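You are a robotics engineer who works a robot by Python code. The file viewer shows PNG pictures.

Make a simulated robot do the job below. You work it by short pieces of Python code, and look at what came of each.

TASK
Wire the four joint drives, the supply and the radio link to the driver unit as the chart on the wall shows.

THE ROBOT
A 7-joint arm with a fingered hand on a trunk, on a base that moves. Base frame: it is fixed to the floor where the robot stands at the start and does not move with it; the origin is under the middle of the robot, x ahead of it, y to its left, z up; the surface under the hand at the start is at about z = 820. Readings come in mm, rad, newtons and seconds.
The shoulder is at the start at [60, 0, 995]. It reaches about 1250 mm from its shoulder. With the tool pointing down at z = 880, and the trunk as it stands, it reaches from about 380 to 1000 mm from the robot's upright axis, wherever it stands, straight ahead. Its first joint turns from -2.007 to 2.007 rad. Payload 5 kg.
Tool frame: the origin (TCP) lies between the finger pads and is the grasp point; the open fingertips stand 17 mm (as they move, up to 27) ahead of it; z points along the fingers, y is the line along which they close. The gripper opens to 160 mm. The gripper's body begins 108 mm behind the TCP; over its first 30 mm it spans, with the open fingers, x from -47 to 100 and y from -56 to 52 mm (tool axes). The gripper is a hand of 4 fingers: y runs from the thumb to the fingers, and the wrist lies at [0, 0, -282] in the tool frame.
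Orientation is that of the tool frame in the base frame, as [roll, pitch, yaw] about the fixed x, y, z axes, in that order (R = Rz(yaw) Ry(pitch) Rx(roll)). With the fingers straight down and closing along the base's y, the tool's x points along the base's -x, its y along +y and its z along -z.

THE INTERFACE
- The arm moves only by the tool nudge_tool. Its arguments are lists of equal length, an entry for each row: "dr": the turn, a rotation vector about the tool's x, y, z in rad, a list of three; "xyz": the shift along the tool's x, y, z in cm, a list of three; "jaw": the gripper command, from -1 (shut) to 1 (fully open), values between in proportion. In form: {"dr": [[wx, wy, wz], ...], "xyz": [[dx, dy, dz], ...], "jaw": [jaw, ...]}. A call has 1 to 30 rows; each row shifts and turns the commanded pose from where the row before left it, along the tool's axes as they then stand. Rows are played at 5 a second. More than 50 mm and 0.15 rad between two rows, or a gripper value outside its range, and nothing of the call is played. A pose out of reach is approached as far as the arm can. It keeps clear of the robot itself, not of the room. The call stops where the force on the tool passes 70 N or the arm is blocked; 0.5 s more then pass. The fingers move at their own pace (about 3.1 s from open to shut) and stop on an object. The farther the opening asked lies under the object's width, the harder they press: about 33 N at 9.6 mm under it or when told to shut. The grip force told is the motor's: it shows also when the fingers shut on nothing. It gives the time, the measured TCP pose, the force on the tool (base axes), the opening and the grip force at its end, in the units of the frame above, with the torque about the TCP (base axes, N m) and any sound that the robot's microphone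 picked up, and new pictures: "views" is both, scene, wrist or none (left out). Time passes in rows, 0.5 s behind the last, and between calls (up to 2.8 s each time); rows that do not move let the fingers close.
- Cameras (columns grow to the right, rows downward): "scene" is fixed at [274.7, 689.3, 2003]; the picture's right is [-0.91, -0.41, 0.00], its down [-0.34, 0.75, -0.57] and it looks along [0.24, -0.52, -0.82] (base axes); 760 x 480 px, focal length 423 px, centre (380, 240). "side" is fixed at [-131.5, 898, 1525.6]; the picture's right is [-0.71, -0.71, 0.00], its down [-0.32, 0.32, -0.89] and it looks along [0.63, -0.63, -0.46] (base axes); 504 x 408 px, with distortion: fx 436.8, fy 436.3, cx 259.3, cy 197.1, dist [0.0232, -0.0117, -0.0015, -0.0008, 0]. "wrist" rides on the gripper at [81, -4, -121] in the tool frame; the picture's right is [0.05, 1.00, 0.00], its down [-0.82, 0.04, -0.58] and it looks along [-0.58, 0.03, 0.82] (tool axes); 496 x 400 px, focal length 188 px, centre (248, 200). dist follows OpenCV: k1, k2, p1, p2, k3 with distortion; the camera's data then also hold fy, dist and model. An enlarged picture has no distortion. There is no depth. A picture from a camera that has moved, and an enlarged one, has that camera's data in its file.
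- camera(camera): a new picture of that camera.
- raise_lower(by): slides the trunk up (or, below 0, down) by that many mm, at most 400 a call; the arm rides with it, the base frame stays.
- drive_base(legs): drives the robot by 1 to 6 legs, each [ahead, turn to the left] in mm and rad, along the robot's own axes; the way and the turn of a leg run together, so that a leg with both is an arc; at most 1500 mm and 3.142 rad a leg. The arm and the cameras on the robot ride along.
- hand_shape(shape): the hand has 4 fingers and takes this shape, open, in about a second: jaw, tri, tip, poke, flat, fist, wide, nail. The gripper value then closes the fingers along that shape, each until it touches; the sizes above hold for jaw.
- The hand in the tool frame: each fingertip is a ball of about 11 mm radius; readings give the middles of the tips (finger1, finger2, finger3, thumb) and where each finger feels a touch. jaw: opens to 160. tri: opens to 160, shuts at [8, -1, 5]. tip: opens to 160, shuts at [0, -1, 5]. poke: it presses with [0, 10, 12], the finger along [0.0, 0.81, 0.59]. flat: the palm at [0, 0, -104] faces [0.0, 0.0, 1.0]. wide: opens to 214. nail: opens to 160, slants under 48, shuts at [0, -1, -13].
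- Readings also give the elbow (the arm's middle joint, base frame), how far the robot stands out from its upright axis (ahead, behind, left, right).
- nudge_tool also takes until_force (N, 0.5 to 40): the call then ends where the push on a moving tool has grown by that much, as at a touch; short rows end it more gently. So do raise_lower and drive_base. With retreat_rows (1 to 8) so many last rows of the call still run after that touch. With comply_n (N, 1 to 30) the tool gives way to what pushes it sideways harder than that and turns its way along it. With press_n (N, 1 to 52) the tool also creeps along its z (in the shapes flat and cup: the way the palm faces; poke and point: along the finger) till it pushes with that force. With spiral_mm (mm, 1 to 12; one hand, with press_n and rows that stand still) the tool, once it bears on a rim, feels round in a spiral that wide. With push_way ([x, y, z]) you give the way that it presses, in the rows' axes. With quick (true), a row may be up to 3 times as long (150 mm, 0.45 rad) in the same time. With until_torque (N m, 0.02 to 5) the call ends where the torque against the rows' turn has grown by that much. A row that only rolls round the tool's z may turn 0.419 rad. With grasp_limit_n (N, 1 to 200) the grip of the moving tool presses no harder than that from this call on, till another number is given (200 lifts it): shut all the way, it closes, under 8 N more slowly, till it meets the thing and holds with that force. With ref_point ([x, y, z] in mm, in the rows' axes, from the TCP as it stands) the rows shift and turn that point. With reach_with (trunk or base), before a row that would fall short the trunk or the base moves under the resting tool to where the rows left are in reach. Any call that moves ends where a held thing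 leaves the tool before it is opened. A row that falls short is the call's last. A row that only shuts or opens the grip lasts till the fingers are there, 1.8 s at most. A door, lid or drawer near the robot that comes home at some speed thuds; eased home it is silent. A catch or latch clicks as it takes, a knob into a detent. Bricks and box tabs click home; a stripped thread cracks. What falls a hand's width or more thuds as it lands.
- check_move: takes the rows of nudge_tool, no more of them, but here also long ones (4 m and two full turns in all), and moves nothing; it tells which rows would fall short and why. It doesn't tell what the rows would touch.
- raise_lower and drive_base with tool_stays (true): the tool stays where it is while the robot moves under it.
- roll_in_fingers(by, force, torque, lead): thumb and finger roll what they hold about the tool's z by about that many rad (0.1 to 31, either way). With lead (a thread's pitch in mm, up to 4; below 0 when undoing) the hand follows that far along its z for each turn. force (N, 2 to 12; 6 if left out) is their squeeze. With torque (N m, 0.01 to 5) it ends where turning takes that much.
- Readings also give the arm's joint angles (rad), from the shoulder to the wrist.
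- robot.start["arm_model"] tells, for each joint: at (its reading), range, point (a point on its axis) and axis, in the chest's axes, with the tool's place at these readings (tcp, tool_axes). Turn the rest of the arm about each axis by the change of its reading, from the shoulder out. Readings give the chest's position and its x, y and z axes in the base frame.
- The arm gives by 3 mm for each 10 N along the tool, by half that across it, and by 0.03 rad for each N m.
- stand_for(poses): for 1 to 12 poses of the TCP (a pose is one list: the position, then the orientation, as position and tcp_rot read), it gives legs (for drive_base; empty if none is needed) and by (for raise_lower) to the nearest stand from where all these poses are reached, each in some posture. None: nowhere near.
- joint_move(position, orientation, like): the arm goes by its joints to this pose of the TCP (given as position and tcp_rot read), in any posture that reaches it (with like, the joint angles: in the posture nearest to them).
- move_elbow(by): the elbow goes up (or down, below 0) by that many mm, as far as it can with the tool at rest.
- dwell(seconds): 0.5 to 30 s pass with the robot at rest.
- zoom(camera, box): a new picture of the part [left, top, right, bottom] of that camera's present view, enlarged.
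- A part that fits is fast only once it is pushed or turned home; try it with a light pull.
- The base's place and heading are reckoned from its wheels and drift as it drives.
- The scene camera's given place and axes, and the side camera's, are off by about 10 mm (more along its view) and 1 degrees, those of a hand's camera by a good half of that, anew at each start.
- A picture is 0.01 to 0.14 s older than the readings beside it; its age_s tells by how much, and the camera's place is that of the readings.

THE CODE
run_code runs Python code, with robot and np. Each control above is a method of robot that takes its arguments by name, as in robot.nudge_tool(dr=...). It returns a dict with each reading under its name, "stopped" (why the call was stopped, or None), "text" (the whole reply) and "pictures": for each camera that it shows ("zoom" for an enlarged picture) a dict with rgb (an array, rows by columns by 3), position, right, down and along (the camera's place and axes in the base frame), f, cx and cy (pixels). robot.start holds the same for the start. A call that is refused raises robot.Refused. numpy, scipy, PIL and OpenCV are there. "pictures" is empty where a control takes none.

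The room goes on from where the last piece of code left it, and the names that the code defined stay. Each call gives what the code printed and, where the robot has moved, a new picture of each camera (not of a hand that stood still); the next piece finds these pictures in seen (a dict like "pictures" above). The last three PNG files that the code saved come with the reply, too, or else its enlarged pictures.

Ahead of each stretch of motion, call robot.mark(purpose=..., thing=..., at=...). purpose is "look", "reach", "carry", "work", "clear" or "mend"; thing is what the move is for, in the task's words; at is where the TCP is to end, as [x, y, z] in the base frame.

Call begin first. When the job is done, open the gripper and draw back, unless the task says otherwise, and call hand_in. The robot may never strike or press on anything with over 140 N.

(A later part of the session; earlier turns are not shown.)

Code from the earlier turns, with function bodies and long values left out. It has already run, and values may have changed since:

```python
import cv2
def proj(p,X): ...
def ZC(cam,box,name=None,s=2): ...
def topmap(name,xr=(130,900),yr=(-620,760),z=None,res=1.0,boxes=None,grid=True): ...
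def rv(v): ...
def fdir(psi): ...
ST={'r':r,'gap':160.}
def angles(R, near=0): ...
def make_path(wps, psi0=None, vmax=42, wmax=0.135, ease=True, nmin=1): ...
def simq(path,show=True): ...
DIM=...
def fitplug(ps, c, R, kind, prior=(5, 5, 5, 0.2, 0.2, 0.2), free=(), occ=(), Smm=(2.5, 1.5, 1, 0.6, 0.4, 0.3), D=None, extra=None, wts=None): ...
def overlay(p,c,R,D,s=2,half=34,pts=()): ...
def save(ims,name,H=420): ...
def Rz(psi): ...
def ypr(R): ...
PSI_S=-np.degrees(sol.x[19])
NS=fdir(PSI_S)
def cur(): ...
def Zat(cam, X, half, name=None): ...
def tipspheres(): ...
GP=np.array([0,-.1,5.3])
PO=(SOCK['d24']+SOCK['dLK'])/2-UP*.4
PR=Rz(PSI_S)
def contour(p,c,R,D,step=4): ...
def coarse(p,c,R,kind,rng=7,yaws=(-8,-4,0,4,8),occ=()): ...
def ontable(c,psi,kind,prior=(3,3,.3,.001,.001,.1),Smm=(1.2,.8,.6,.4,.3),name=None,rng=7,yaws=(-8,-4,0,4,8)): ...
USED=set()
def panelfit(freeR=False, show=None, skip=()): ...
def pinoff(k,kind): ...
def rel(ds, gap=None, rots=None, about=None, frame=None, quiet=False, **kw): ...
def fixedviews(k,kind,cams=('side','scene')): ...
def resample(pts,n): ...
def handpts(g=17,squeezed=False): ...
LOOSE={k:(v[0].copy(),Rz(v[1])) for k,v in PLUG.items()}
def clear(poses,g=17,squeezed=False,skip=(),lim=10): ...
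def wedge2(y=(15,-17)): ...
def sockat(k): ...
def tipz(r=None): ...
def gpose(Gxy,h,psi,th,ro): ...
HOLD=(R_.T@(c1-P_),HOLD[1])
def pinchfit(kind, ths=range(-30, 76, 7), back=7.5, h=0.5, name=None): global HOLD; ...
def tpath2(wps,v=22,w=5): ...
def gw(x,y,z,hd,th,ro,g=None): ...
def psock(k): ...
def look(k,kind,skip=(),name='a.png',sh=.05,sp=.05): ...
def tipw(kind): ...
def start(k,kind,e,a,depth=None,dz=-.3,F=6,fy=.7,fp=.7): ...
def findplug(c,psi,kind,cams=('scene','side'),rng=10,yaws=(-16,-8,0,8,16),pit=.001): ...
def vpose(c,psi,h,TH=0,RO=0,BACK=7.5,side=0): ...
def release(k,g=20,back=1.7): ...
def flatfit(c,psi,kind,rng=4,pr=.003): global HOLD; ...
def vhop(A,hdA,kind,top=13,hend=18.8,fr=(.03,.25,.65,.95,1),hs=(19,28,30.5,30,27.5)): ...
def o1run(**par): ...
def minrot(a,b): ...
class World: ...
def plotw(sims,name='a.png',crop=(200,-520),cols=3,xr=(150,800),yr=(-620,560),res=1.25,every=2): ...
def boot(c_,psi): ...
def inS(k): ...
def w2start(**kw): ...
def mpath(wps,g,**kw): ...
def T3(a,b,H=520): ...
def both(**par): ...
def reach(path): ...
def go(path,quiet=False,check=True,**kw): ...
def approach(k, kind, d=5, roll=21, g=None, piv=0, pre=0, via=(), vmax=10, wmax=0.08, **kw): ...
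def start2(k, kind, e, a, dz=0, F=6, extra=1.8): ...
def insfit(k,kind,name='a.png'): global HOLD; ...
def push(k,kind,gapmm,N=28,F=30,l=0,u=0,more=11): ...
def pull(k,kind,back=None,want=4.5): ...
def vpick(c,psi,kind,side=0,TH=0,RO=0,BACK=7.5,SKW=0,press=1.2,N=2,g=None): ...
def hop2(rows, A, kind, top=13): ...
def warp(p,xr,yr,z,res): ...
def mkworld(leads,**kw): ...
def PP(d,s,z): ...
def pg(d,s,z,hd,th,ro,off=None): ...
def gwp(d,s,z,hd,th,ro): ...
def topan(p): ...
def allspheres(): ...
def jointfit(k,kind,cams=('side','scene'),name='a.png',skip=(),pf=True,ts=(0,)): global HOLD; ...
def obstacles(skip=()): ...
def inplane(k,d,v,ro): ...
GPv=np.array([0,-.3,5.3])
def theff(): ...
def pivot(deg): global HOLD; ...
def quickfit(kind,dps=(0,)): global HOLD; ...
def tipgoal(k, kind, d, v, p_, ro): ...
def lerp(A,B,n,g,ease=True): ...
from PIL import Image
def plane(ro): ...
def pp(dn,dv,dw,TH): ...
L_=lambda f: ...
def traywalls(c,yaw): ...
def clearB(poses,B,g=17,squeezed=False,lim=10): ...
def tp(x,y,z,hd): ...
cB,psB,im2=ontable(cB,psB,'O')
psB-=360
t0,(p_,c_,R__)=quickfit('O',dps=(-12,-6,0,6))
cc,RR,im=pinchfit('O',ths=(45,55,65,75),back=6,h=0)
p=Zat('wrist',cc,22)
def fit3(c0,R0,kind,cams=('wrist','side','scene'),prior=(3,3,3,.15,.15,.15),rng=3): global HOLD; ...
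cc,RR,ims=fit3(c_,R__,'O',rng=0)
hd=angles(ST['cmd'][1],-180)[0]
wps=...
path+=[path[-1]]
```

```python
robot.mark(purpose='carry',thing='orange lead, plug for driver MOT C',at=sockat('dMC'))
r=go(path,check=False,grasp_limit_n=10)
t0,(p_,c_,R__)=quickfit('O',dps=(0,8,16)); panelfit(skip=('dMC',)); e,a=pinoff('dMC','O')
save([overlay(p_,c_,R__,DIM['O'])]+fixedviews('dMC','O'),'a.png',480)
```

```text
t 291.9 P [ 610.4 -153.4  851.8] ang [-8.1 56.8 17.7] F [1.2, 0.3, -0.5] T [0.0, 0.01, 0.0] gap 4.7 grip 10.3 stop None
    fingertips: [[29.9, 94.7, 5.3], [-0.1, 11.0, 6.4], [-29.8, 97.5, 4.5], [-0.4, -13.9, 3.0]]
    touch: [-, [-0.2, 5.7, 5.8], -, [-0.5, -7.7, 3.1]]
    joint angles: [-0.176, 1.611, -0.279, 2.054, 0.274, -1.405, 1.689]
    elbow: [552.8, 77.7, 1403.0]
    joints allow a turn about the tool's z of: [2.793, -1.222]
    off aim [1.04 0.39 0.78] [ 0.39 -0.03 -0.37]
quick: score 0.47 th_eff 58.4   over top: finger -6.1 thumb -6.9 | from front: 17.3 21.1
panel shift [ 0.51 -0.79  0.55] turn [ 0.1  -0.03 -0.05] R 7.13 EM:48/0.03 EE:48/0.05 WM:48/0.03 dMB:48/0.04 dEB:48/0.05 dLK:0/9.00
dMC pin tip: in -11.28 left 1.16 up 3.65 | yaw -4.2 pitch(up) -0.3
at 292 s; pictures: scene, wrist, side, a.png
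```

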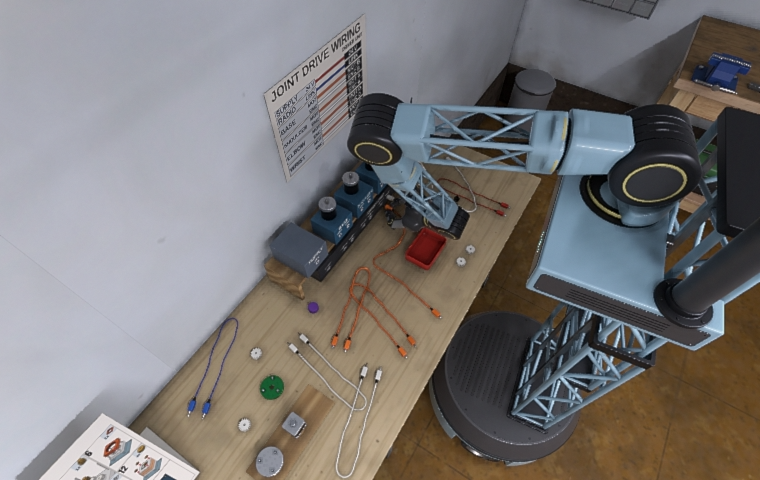

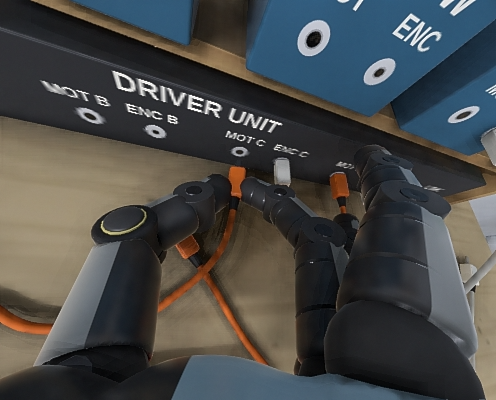

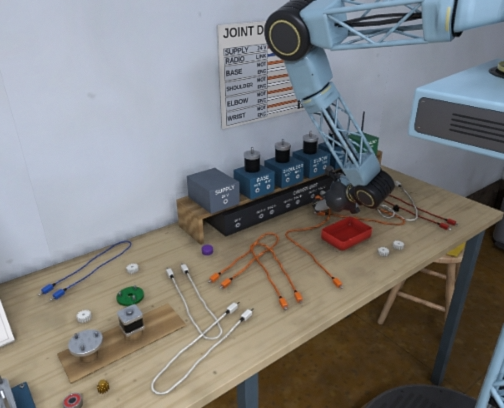

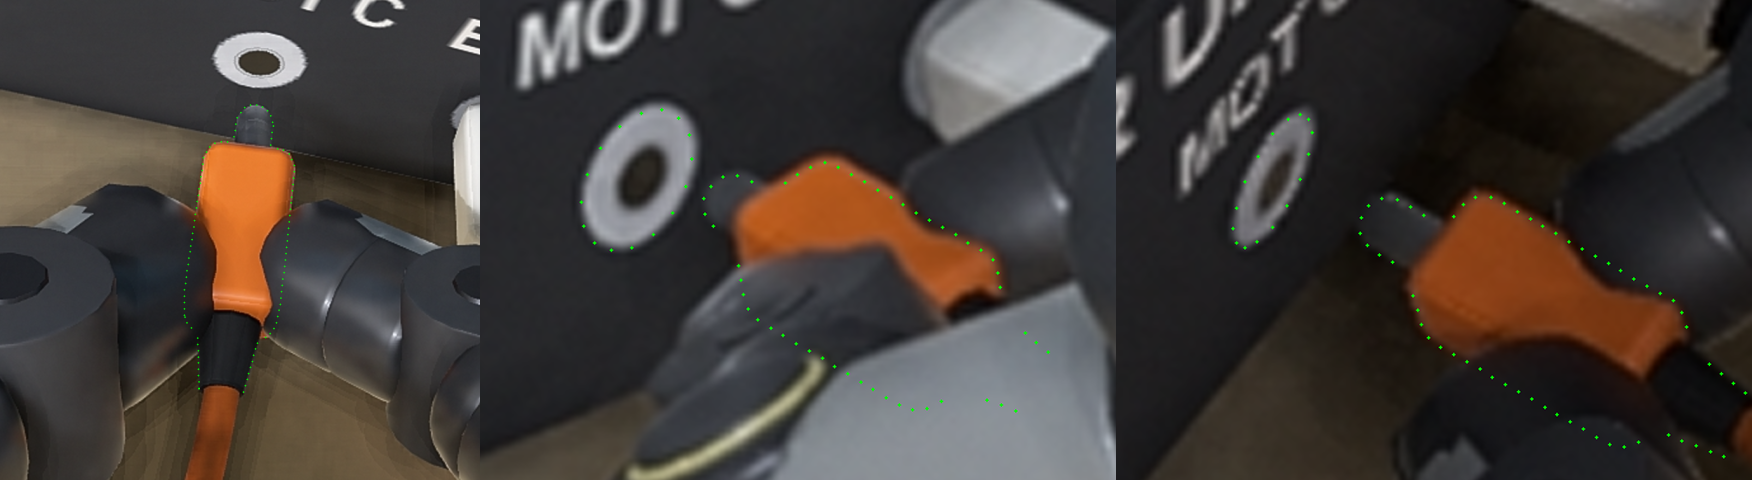

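```python
def start3(k,kind,e,a,droll=0,dpit=0,dyaw=0,dz=0,dl_=0,F=6,extra=1.8,back=None):
    # line the tip up on the way in, start the pin, then bring the pinch onto the socket's axis
    P_,R_=cur(); tip=tipw(kind); Lp=np.linalg.norm(tip-(P_+R_@GPv)); l,u=-e[1]+dl_,-e[2]+dz; n=-e[0]; free=DIM[kind]['lp']/2
    rot=np.array([-droll,-dpit,dyaw],float); a=rv(np.radians(rot))@a
    dl,du=Lp*a[1],Lp*a[2]; d1=min(3.2,free-1); sl,su=a[1]/a[0],a[2]/a[0]
    ds=[]; rs=[]; m0=int(max(1,np.ceil(max(np.hypot(n-2.6,np.hypot(l,u))/6,np.linalg.norm(rot)/4))))
    for i in range(1,m0+1): f_=i/m0; g_=min(1,f_*1.25); ds.append([(n-2.6)*f_ if n>2.6 else min(0,n-1.5)*g_,l*g_,u*g_]); rs.append(rot*f_)
    ds+=[[n-1,l,u],[n+1.2,l+sl*.5,u+su*.5],[n+d1,l+sl*2,u+su*2]]
    m=int(np.clip(np.ceil(np.hypot(dl,du)/2.2),1,8))
    for i in range(1,m+1): f_=i/m; ds.append([n+d1+(free-d1)*f_-(1-a[0])*Lp*f_,l+sl*2*(1-f_)+dl*f_,u+su*2*(1-f_)+du*f_])
    ds.append([ds[-1][0]+extra,*ds[-1][1:]]); rs+=[rot]*(len(ds)-len(rs))
    return rel(ds,rots=rs,about=tip,until_force=F)
t0,(p_,c_,R__)=quickfit('O'); e,a=pinoff('dMC','O')
robot.mark(purpose='work',thing='orange plug into driver MOT C: start the pin',at=sockat('dMC'))
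r=start3('dMC','O',e,a,droll=3.3,dyaw=1); g_=insfit('dMC','O')
```

```text
quick: score 0.48 th_eff 58.6   over top: finger -6.3 thumb -6.6 | from front: 17.3 21.1
dMC pin tip: in -11.23 left 1.07 up 3.57 | yaw -4.3 pitch(up) -0.5
t 293.7 P [ 623.3 -157.6  847.5] ang [-6.7 56.7 21.3] F [-4.5, 2.0, -0.7] T [0.01, 0.01, 0.01] gap 5.0 grip 9.8 stop None
    fingertips: [[29.9, 94.7, 5.3], [-0.1, 11.0, 6.4], [-29.8, 97.5, 4.5], [-0.4, -13.9, 3.0]]
    touch: [-, [-0.2, 6.1, 6.3], -, [-0.4, -7.2, 3.3]]
    joint angles: [-0.202, 1.627, -0.298, 2.012, 0.305, -1.367, 1.642]
    elbow: [550.4, 88.9, 1398.1]
    joints allow a turn about the tool's z of: [2.793, -1.222]
    F panel [-4.7  1.4 -0.7]
panel shift [-0.33  0.04  2.1 ] turn [-0.03 -0.01 -0.06] R 7.13 EM:48/0.03 EE:48/0.05 WM:48/0.03 dMB:48/0.04 dEB:48/0.04 dLK:0/9.00
dMC body to face 6.70 mm | yaw -2.1 pitch(up) 0.5 tool c [3.11 0.06 9.7 ]
   over top: finger -6.6 thumb -6.7 | from front: 16.9 20.4
at 294 s; pictures: scene, wrist, side, a.png
```

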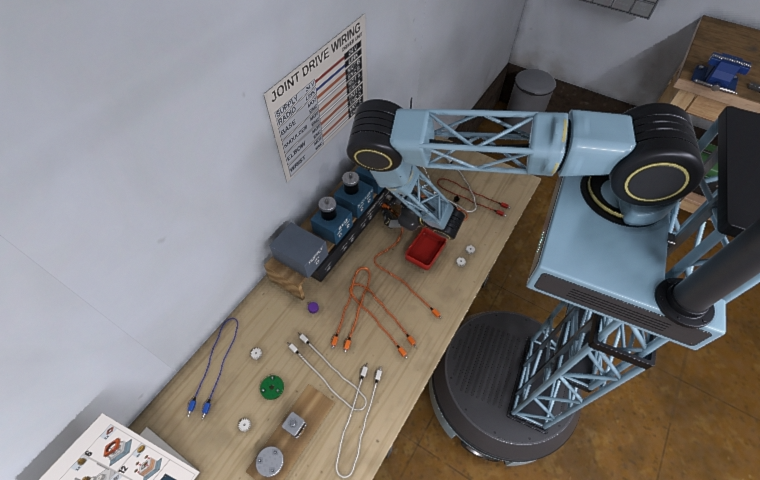

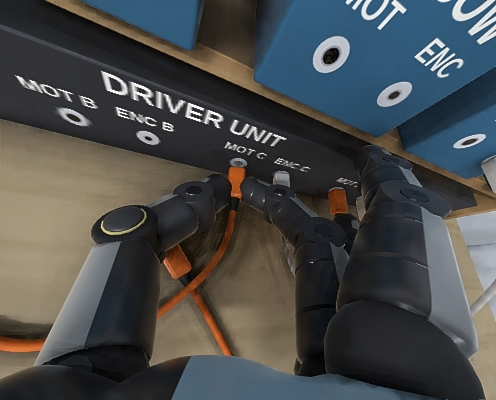

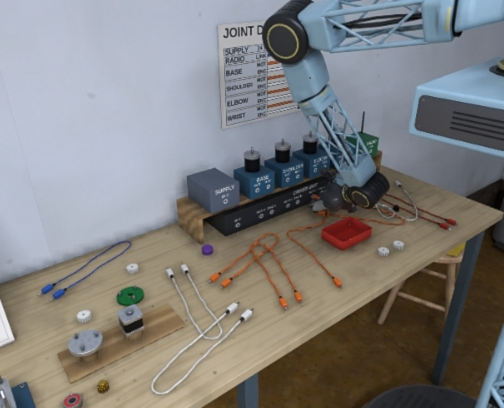

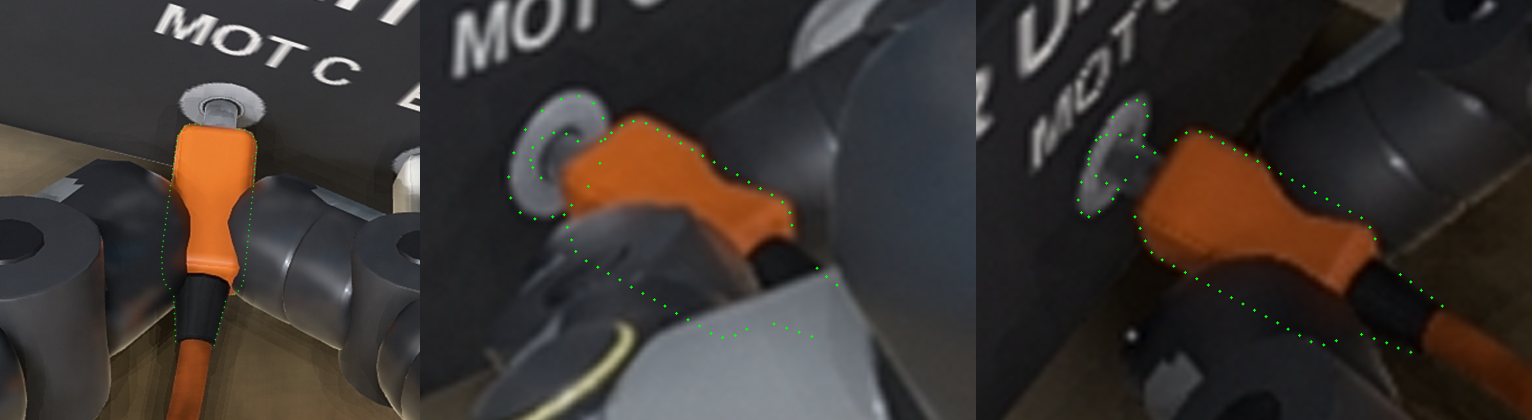

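```python
r,g_=push('dMC','O',6.7,N=24,more=8,l=0,u=0)
```

```text
t 295.5 P [ 631.5 -159.1  847. ] ang [-7.  56.2 21.4] F [-18.7, 2.1, -3.8] T [-0.01, -0.01, -0.1] gap 5.7 grip 24.2 stop None
    fingertips: [[29.3, 95.1, 4.1], [-0.5, 11.0, 5.0], [-30.1, 95.0, 4.9], [0.0, -12.0, 2.0]]
    touch: [-, [0.2, 7.8, 4.6], -, [-0.6, -5.3, 2.1]]
    joint angles: [-0.199, 1.618, -0.298, 2.0, 0.302, -1.339, 1.634]
    elbow: [550.8, 86.3, 1403.6]
    joints allow a turn about the tool's z of: [2.793, -1.222]
    heard: snap
    F panel [-18.8  -0.5  -3.8]
panel shift [-0.46 -0.39 -0.13] turn [ 0.05  0.03 -0.07] R 7.13 EM:48/0.03 EE:48/0.04 WM:48/0.02 dMB:48/0.04 dEB:48/0.05 dLK:0/9.00
dMC body to face 0.07 mm | yaw 0.1 pitch(up) 0.1 tool c [2.63 0.49 8.3 ]
   over top: finger -6.4 thumb -7.6 | from front: 16.1 18.3
at 296 s; pictures: scene, wrist, side, a.png
```

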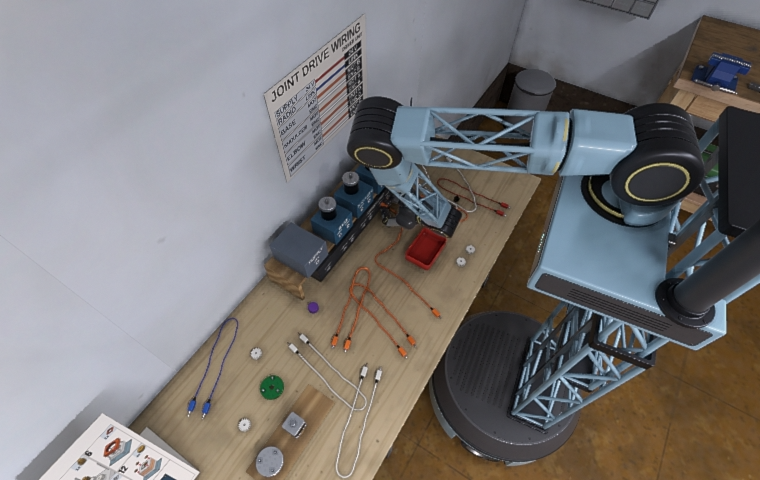

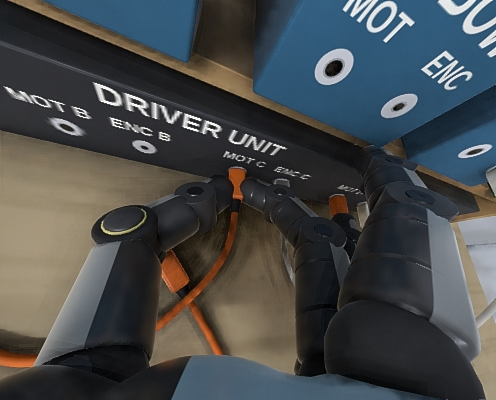

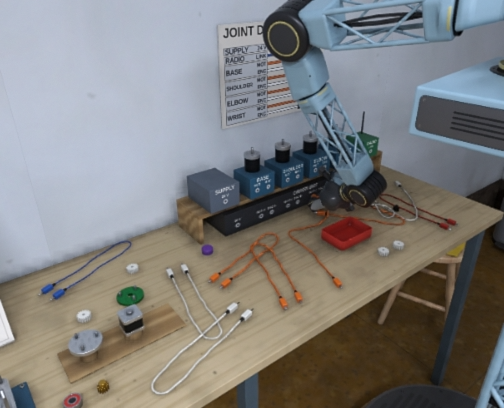

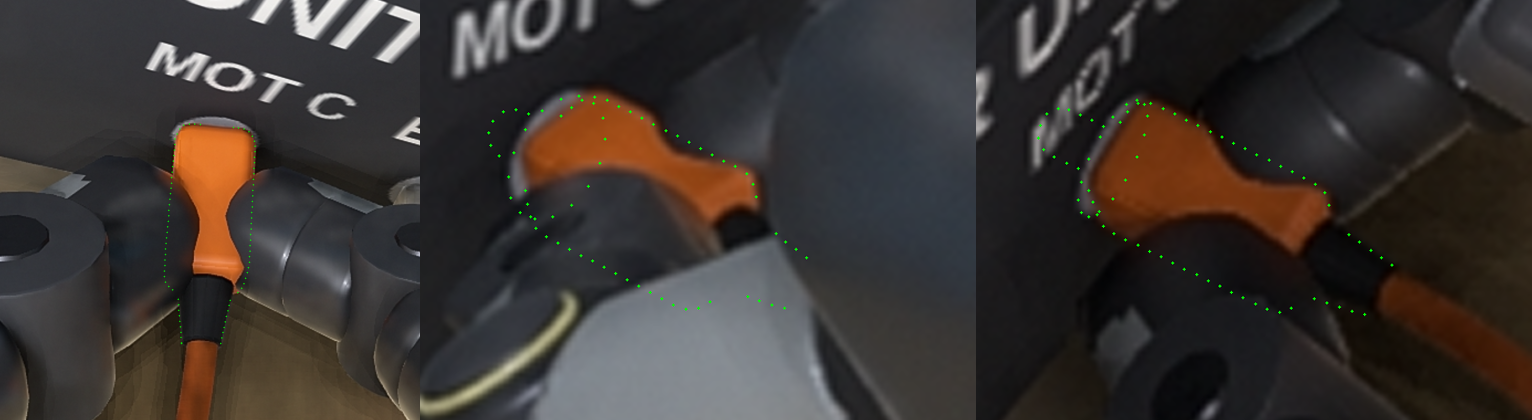

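```python
def finish(k,kind,want=4.5,g=20):
    F_,im=pull(k,kind,want=want)
    if F_<2.5:
        P_,R_=cur(); gp=(psock(k)-(P_+R_@(HOLD[0]+HOLD[1][:,0]*13)))@NS
        if gp<1: F_,im=pull(k,kind,back=(want-F_)*.5)
    P_,R_=cur(); gp=(psock(k)-(P_+R_@(HOLD[0]+HOLD[1][:,0]*13)))@NS; save([im],'a.png',400)
    if F_>2.5 and gp<.8:
        r=release(k,g=g,back=F_*.45); USED.add(k); ST['cmd']=cur(); print('held %.1f N; let go'%F_,r['finger_gap'],sorted(USED))
    else: print('NOT confirmed',F_,gp)
finish('dMC','O')
m=topmap('b.png',xr=(205,760),yr=(-560,460),res=.8)
```

```text
t 296.8 back 12.1 pull [-0.2 -2.7 -0.6] []
panel shift [ 0.76 -0.11 -0.8 ] turn [ 0.01  0.01 -0.03] R 7.13 EM:48/0.03 EE:48/0.05 WM:48/0.02 dMB:48/0.04 dEB:48/0.04 dLK:0/9.00
dMC body to face 0.08 mm | yaw 0.2 pitch(up) 0.5 tool c [2.76 0.51 9.61]
t 298.1 back 2.4 pull [ 6.6 -1.4 -0.6] []
panel shift [-0.04 -0.62  0.21] turn [ 0.08 -0.01 -0.04] R 7.13 EM:48/0.03 EE:48/0.05 WM:48/0.02 dMB:48/0.04 dEB:48/0.05 dLK:0/9.00
dMC body to face 0.11 mm | yaw 0.5 pitch(up) 0.6 tool c [ 2.93  0.45 10.11]
held 6.6 N; let go 20.0 ['WE', 'dEC', 'dED', 'dMC', 'dMD']
at 300 s; pictures: scene, wrist, side, a.png, b.png
```

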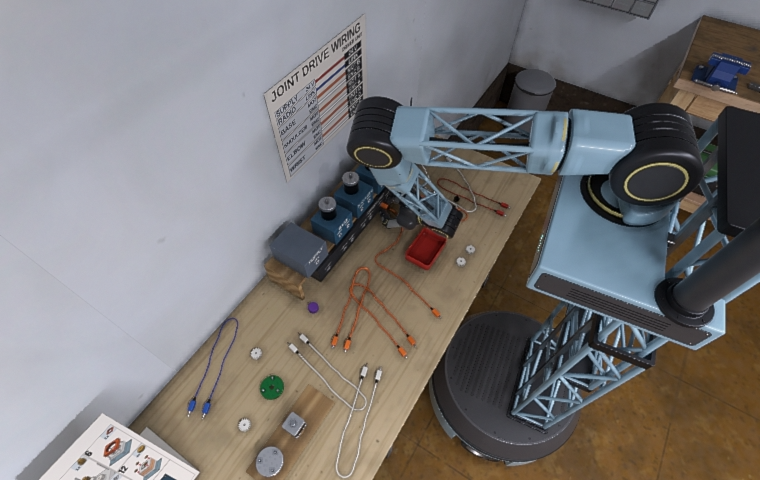

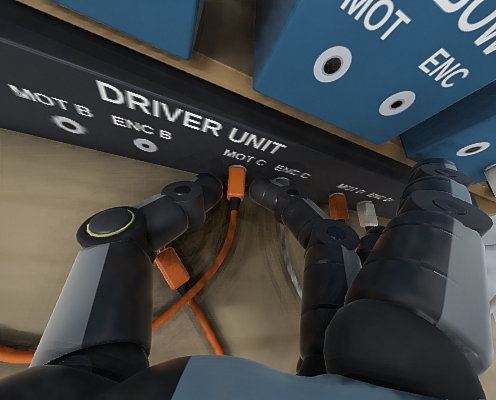

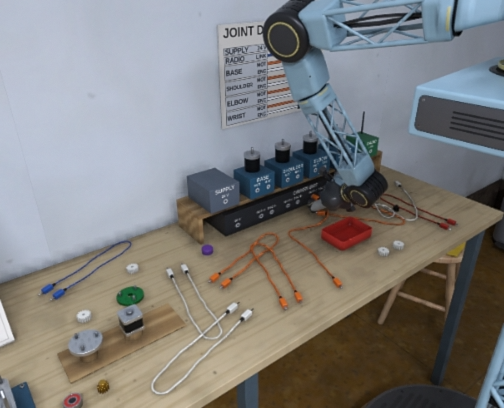

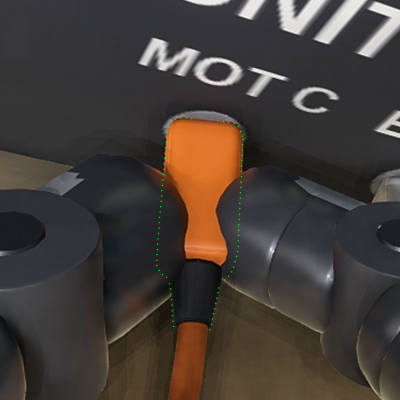

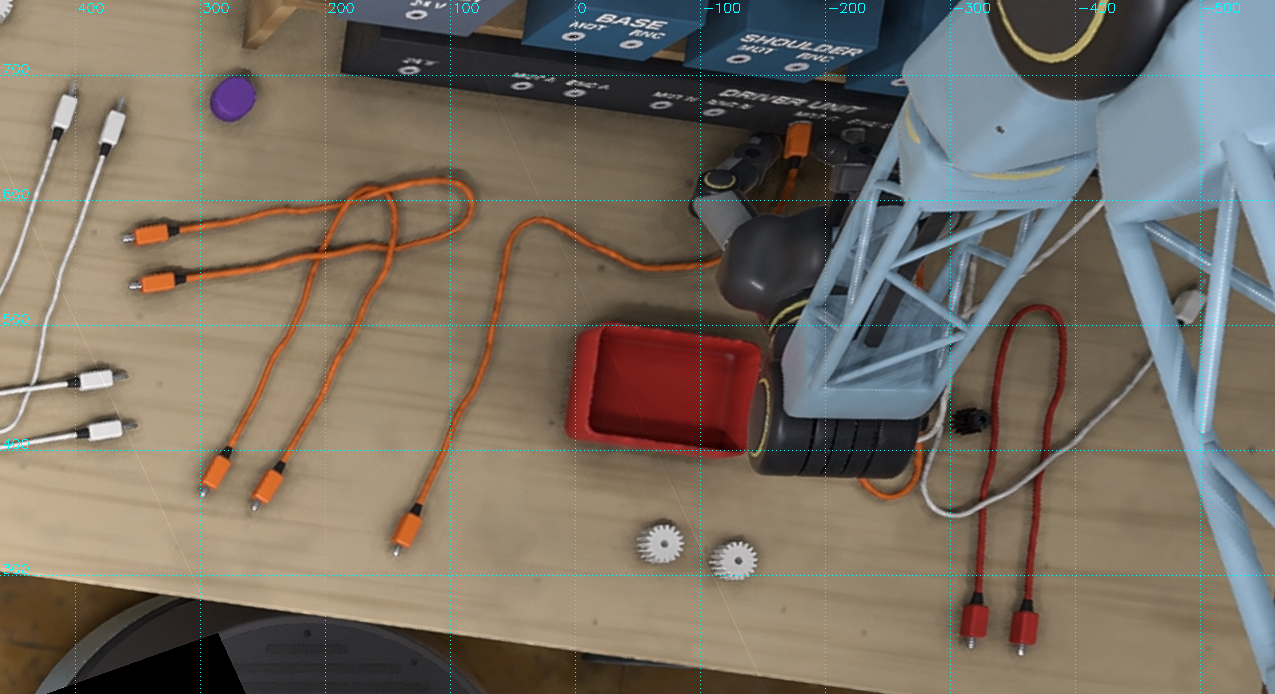

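```python
cw,psw,ims=findplug((514,-484),-35,'W',cams=('side','scene'))
def leave(dist=32,dro=-2,g=None):
    P_,R_=cur(); a_=angles(R_); return (P_-R_[:,2]*dist,a_[0],a_[1],a_[2]+dro,ST['gap'] if g is None else g)
G=cw-fdir(psw)*6.5
wps=[leave(34,0),gw(555,-200,945,-12,42,16,18),gw(530,-330,985,-22,22,9,16.8),gw(510,-455,930,-32,5,3,16.8),gw(G[0],G[1],862,psw,0,1,16.8)]
p1=make_path(wps,vmax=42); print(clear([q[:2] for q in p1],g=20,lim=8)); reach(p1); o=simq(p1)
save(ims,'a.png',400)
```

```text
found [ 513.1 -484.4  826.6] [-32.1   0.    0. ]
{'dMC/ftip': 3.0, 'dMC/ttip': 8.0, 'dMCboot/ftip': 5.8, 'O1a/tDIP': 2.9}
14 rows: every row is in reach
[[-0.2   1.61 -0.28  2.04  0.31 -1.39  1.63  0.  ]
 [-0.19  1.57 -0.27  2.13  0.3  -1.43  1.64  0.  ]
 [-0.15  1.47 -0.28  2.24  0.24 -1.35  1.65  0.  ]
 [-0.08  1.34 -0.29  2.31  0.15 -1.21  1.66  0.  ]
 [ 0.    1.23 -0.3   2.33  0.06 -1.03  1.66  0.  ]
 [ 0.11  1.13 -0.31  2.32 -0.04 -0.84  1.66  0.  ]
 [ 0.23  1.05 -0.29  2.27 -0.12 -0.63  1.67  0.  ]
 [ 0.36  1.   -0.24  2.19 -0.2  -0.42  1.68  0.  ]
 [ 0.51  1.   -0.16  2.09 -0.25 -0.23  1.69  0.  ]
 [ 0.65  1.03 -0.08  1.97 -0.27 -0.06  1.67  0.  ]
 [ 0.76  1.09 -0.01  1.84 -0.27  0.1   1.62  0.  ]
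 [ 0.83  1.17  0.03  1.71 -0.25  0.22  1.56  0.  ]
 [ 0.84  1.23  0.04  1.64 -0.23  0.26  1.52  0.  ]
 [ 0.84  1.26  0.04  1.61 -0.2   0.28  1.49  0.  ]]
[ 0.84  1.26  0.04  1.61 -0.2   0.28  1.49  0.  ] max step 0.21
at 300 s; pictures: scene, wrist, side, a.png
```

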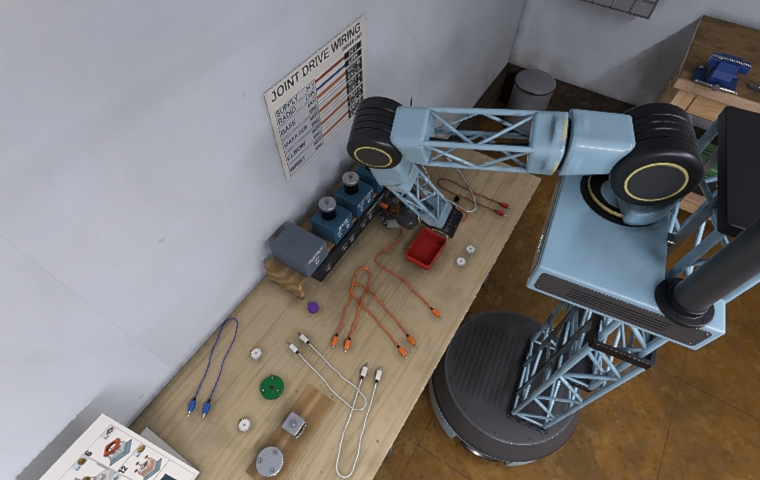

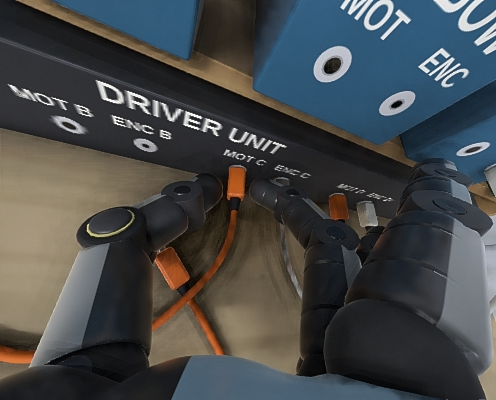

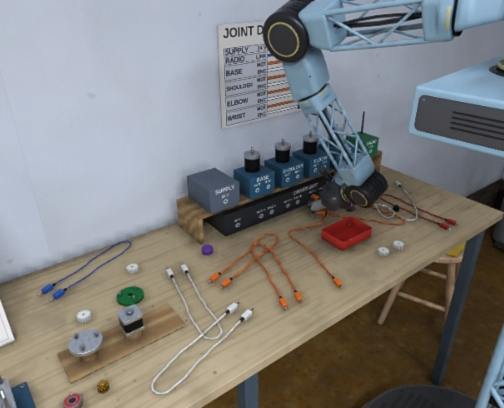

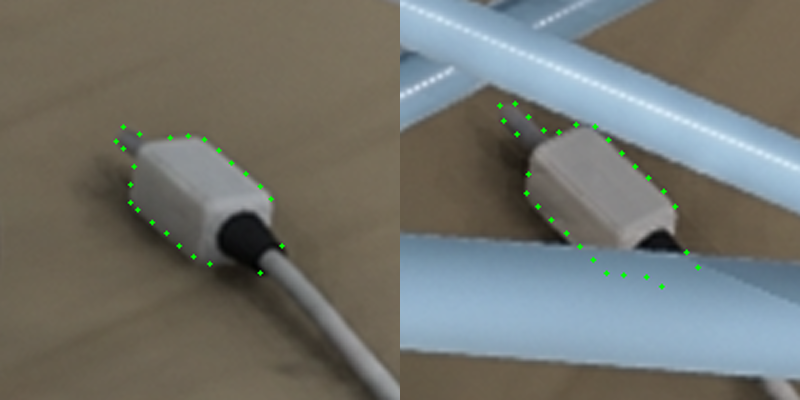

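```python
CORDS={'W2up':np.array([(595,-323,938),(570,-319,930),(545,-310,905),(520,-297,870),(495,-283,842),(465,-262,828),(440,-248,826)],float)}
def cordclear(poses,g=17,squeezed=False,lim=15,skip=()):
    nm,X0,r_=handpts(g,squeezed); out={}
    for k,C in CORDS.items():
        if k in skip: continue
        C=resample(C,60)
        for pose in poses:
            X=pose[0]+X0@pose[1].T; d=np.linalg.norm(X[:,None]-C[None],axis=2).min(1)-r_-2.3
            for n_ in set(nm[d<lim]): out[k+'/'+n_]=min(out.get(k+'/'+n_,99),round(float(d[nm==n_].min()),1))
    return out
def dense(path,n=3):
    out=[]; A=ST['cmd']
    for q in path: out+=[x[:2] for x in lerp(A,q[:2],n,0,ease=False)]; A=q[:2]
    return out
def chkall(path,g=17,squeezed=False,skip=(),lim=6,first=0):
    D=dense(path)[first*3:]; print(len(path),'rows',clear(D,g=g,squeezed=squeezed,skip=skip,lim=lim),cordclear(D,g,squeezed,lim=12,skip=skip))
wps=[leave(34,0),gw(565,-150,950,-10,44,17,18),gw(535,-290,1000,-20,24,10,16.8),gw(510,-450,940,-31,5,3,16.8),gw(G[0],G[1],862,psw,0,1,16.8)]
p1=make_path(wps,vmax=42); chkall(p1,g=20,lim=8)
robot.mark(purpose='reach',thing='white lead of ENC D, loose plug',at=[508,-481,838])
r=go(p1+[p1[-1]])
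cw,psw,im=ontable(cw,psw,'W'); save([im],'a.png',450)
pw=ZC('wrist',[0,40,330,306]); mw=warp(pw,(395,600),(-540,-290),822.5,.3); Image.fromarray(mw).save('b.png')
```

```text
16 rows {'table/tnail': 6.3, 'table/ttip': 7.5, 'dEC/ftip': 4.3, 'dMC/ftip': 0.4, 'dMC/ttip': 2.2, 'dMCboot/ftip': 5.1, 'dMCboot/ttip': 5.8, 'O1a/tDIP': 2.4, 'O1a/tmid': 7.9} {}
17 rows: every row is in reach
t 304.0 P [ 506.5 -481.7  865.3] ang [-32.1   0.1   0.9] F [0.5, -0.3, -0.2] T [0.01, 0.03, 0.01] gap 17.7 grip 0.0 stop None
    fingertips: [[29.9, 123.9, -15.2], [0.1, 19.7, 5.6], [-29.4, 124.0, -15.7], [0.1, -20.9, 3.4]]
    joint angles: [0.939, 1.265, 0.161, 1.607, -0.565, 0.314, 1.78]
    elbow: [355.9, -392.7, 1574.7]
    joints allow a turn about the tool's z of: [2.618, -5.236]
    off aim [-0.05 -1.58 -2.64] [ 0.03 -0.12  0.21]
on table [ 512.31 -485.74  825.95] [-31.8  -0.   -0. ]
at 304 s; pictures: scene, wrist, side, a.png, b.png
```

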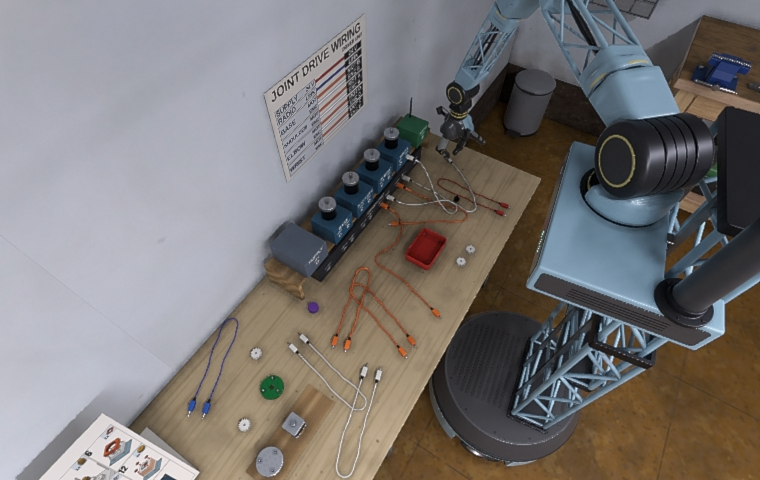

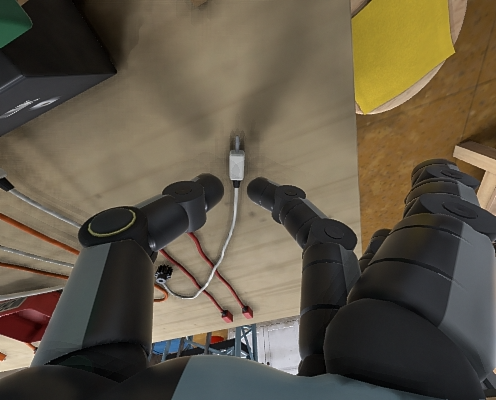

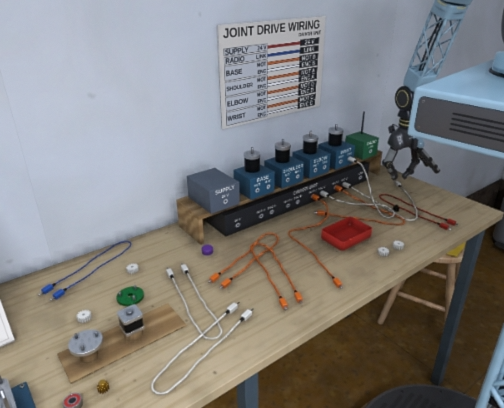

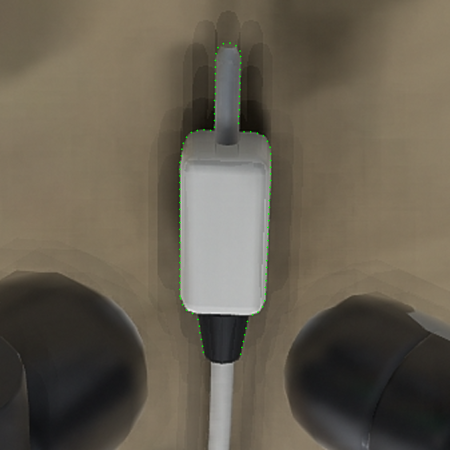

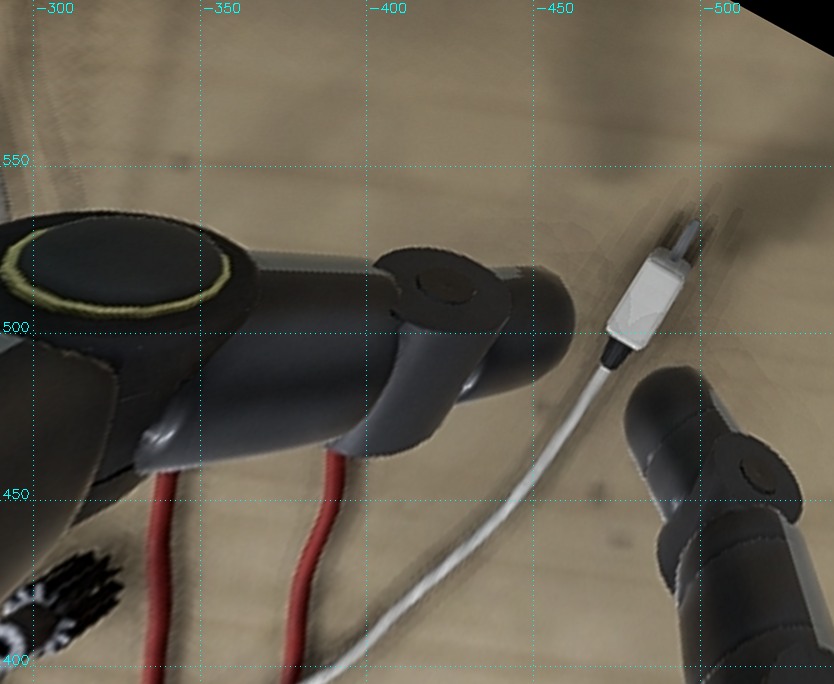

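```python
pc=ZC('scene',[372,128,522,223]); m1=warp(pc,(300,680),(-520,-60),822.5,.4); Image.fromarray(m1).save('a.png')
ps2=ZC('side',[305,150,425,247]); save([ps2['rgb'],pc['rgb']],'b.png',520)
```

```text
at 304 s; pictures: a.png, b.png
```

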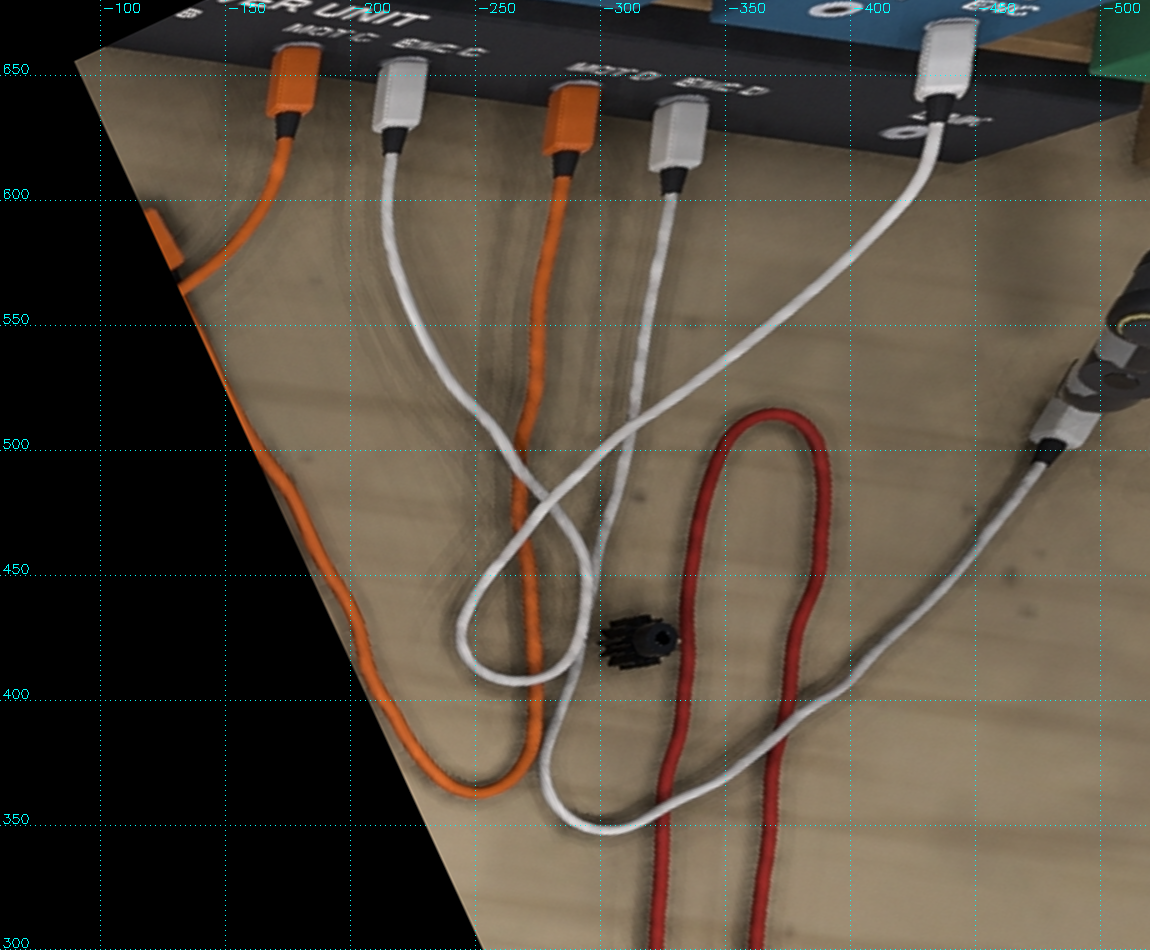

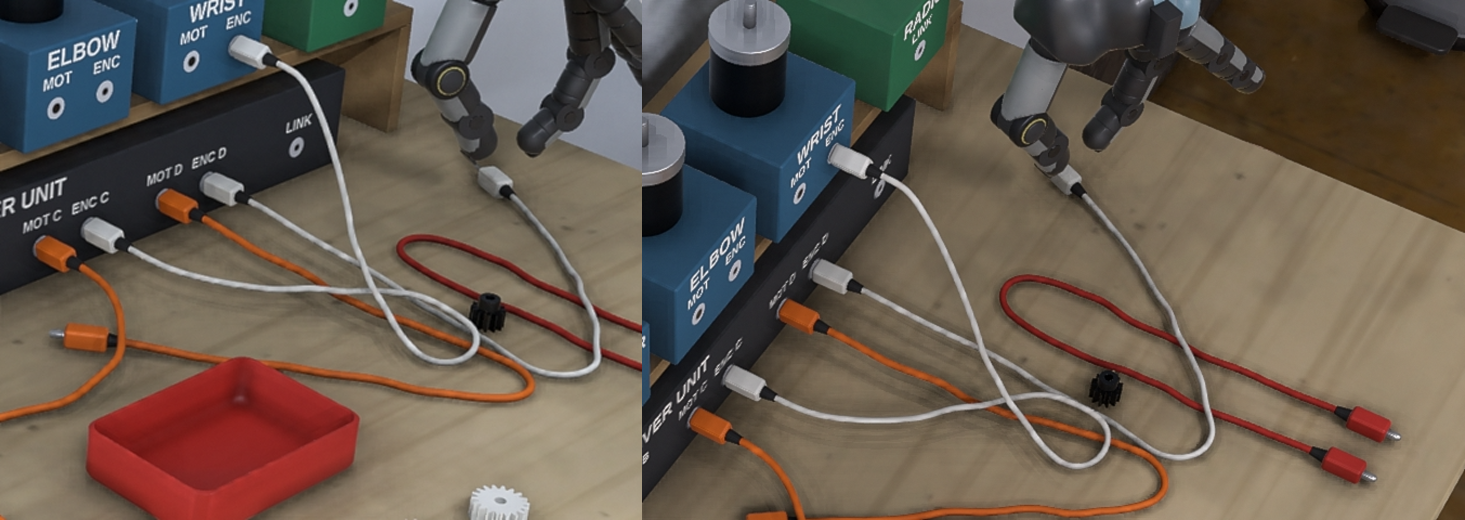

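```python
cc,RR,im=vpick(cw,psw,'W',RO=1,SKW=0,BACK=6.5,g=16.8); save([im],'a.png',450); print(ST['G'])
```

```text
9 rows: every row is in reach
t 306.4 P [ 507.6 -481.5  839.7] ang [-32.    0.1   0.6] F [1.0, 2.0, 5.2] T [0.08, -0.06, -0.01] gap 10.4 grip 1.7 stop None
    mean force: [0.62, 1.64, 4.86]
    fingertips: [[30.0, 117.5, -8.9], [0.6, 13.3, 6.5], [-30.3, 118.7, -8.6], [0.0, -19.3, 4.5]]
    touch: [-, [0.3, 4.6, 5.8], -, [-1.4, -18.0, 16.4]]
    joint angles: [0.935, 1.314, 0.152, 1.569, -0.559, 0.298, 1.77]
    elbow: [358.0, -392.0, 1551.9]
    joints allow a turn about the tool's z of: [2.618, -5.236]
    off aim [ 0.87  0.18 -0.22] [ 0.26 -0.39 -0.16]
   tip heights f1 28.4 f2 11.9 f3 28.0 thumb 13.6
plug [ 513.7 -484.1  826.5] [-33.4  -0.   -0.2] tool c [ 6.7  -0.72 11.98] h by touch [-0.7, 11.9]
   over top: finger -0.6 thumb 1.4 | from front: 19.3 20.1
(array([ 506.8181, -481.2106,  827.7994]), np.float64(-31.839344282411492), 0, 1, np.float64(13.196060731556926))
at 306 s; pictures: scene, wrist, side, a.png
```

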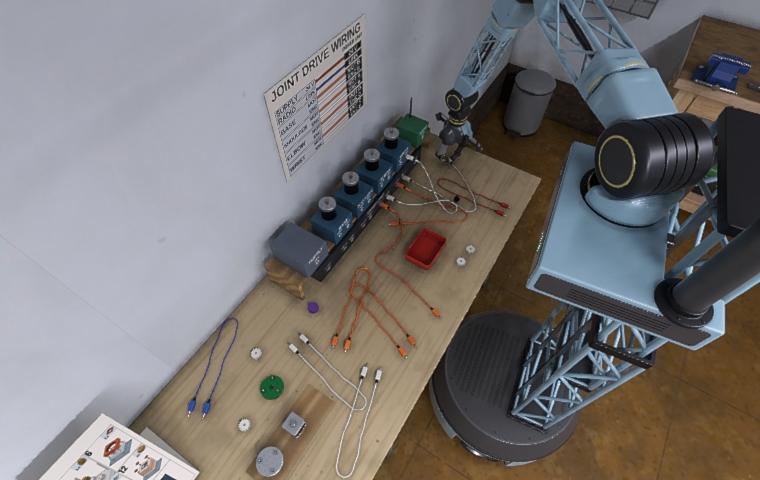

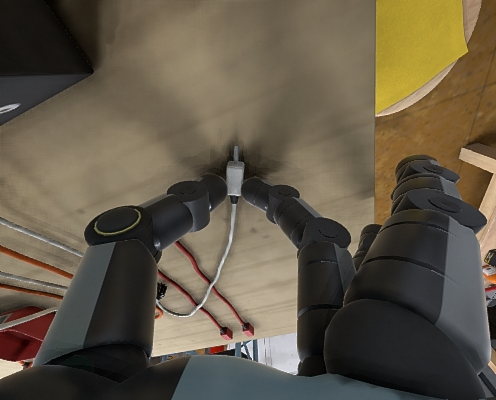

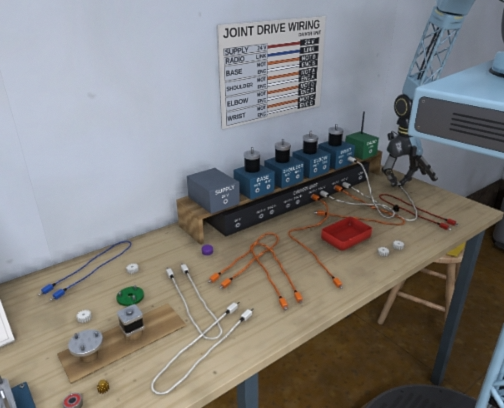

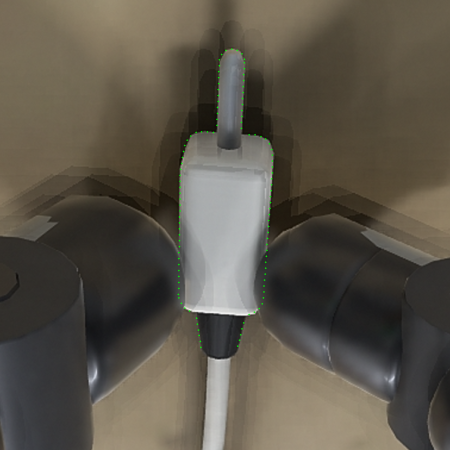

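```python
def chop(A,hdA,kind,top=5.2,hend=None,lift=25,RO=1,n=None):
    # hop onto a cord (or a plug) and slide the tips down
    G,hd,TH,_,hfin=ST['G']; hend=hfin+.3 if hend is None else hend; A=np.array([A[0],A[1],G[2]]); D=np.linalg.norm(A-G)
    n=n or int(max(3,np.ceil(D/26),np.ceil(abs(hdA-hd)/7.3))); w=np.r_[.3,np.ones(n-1),.65,.15]; fr=np.cumsum(w)/w.sum()
    hs=np.r_[hfin+(lift-hfin)*.5,hfin+(lift-hfin)*.88,np.full(n-1,lift),lift-2]
    path=[(*gpose(G,hfin+2.3,hd,TH,RO),5)]+[(*gpose(G+(A-G)*f_,h,hd+(hdA-hd)*f_,TH,RO),5) for f_,h in zip(fr,hs)]
    path+=[(*gpose(A,h,hdA,TH,RO),5) for h in (hend+5.8,hend+2.6,hend,hend)]
    print(clear([q[:2] for q in path],g=12,skip=('table',),lim=3),cordclear([q[:2] for q in path]))
    r=go(path); tipz(); ST['G']=(A,hdA,TH,RO,hend)
    if r['stopped']: return None,None,None
    P_,R_=cur(); c1=P_+R_@GP+fdir(hdA)*6.5; c1[2]=820.2+top+6.2
    return flatfit(c1,hdA,kind,pr=.05)
LOOSE.pop('W1a',None)
robot.mark(purpose='reach',thing='white plug: rest it on the red cord to grip its flat sides',at=[480,-390,839])
cc,RR,im=chop((480,-389.8),-2,'W')
if im is not None: cc,RR,ims=fit3(cc,RR,'W',rng=0,prior=(2,2,2,.1,.15,.1)); save([im]+ims,'a.png',420)
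```

```text
{} {}
12 rows: every row is in reach
t 308.9 P [ 478.6 -390.7  838.8] ang [-2.2  0.1  0.8] F [0.4, 0.9, 4.9] T [0.05, 0.01, 0.02] gap 9.0 grip 2.3 stop None
    fingertips: [[29.4, 116.0, -6.6], [0.0, 12.8, 6.4], [-29.9, 116.6, -9.3], [0.5, -17.2, 4.3]]
    touch: [-, [2.9, 5.0, 7.8], -, [1.0, -14.8, 13.9]]
    joint angles: [0.796, 1.262, 0.058, 1.796, -0.737, 0.098, 1.564]
    elbow: [405.0, -349.8, 1576.8]
    joints allow a turn about the tool's z of: [3.316, -5.061]
    off aim [ 0.68 -0.91 -0.93] [ 0.1  -0.23 -0.24]
   tip heights f1 26.4 f2 11.7 f3 28.9 thumb 13.3
plug [ 488.3 -388.6  831.7] [-5.9 -1.1  1.8] tool c [ 7.49 -2.52  6.34] h by touch [1.8, 9.5]
   over top: finger -5.4 thumb -4.7 | from front: 19.4 21.4
plug [ 486.5 -387.7  832.5] [-9.4  4.9 11.5] th_eff 5.3 skew -7.1   over top: finger -3.3 thumb -8.4 | from front: 16.3 20.5
at 309 s; pictures: scene, wrist, side, a.png
```

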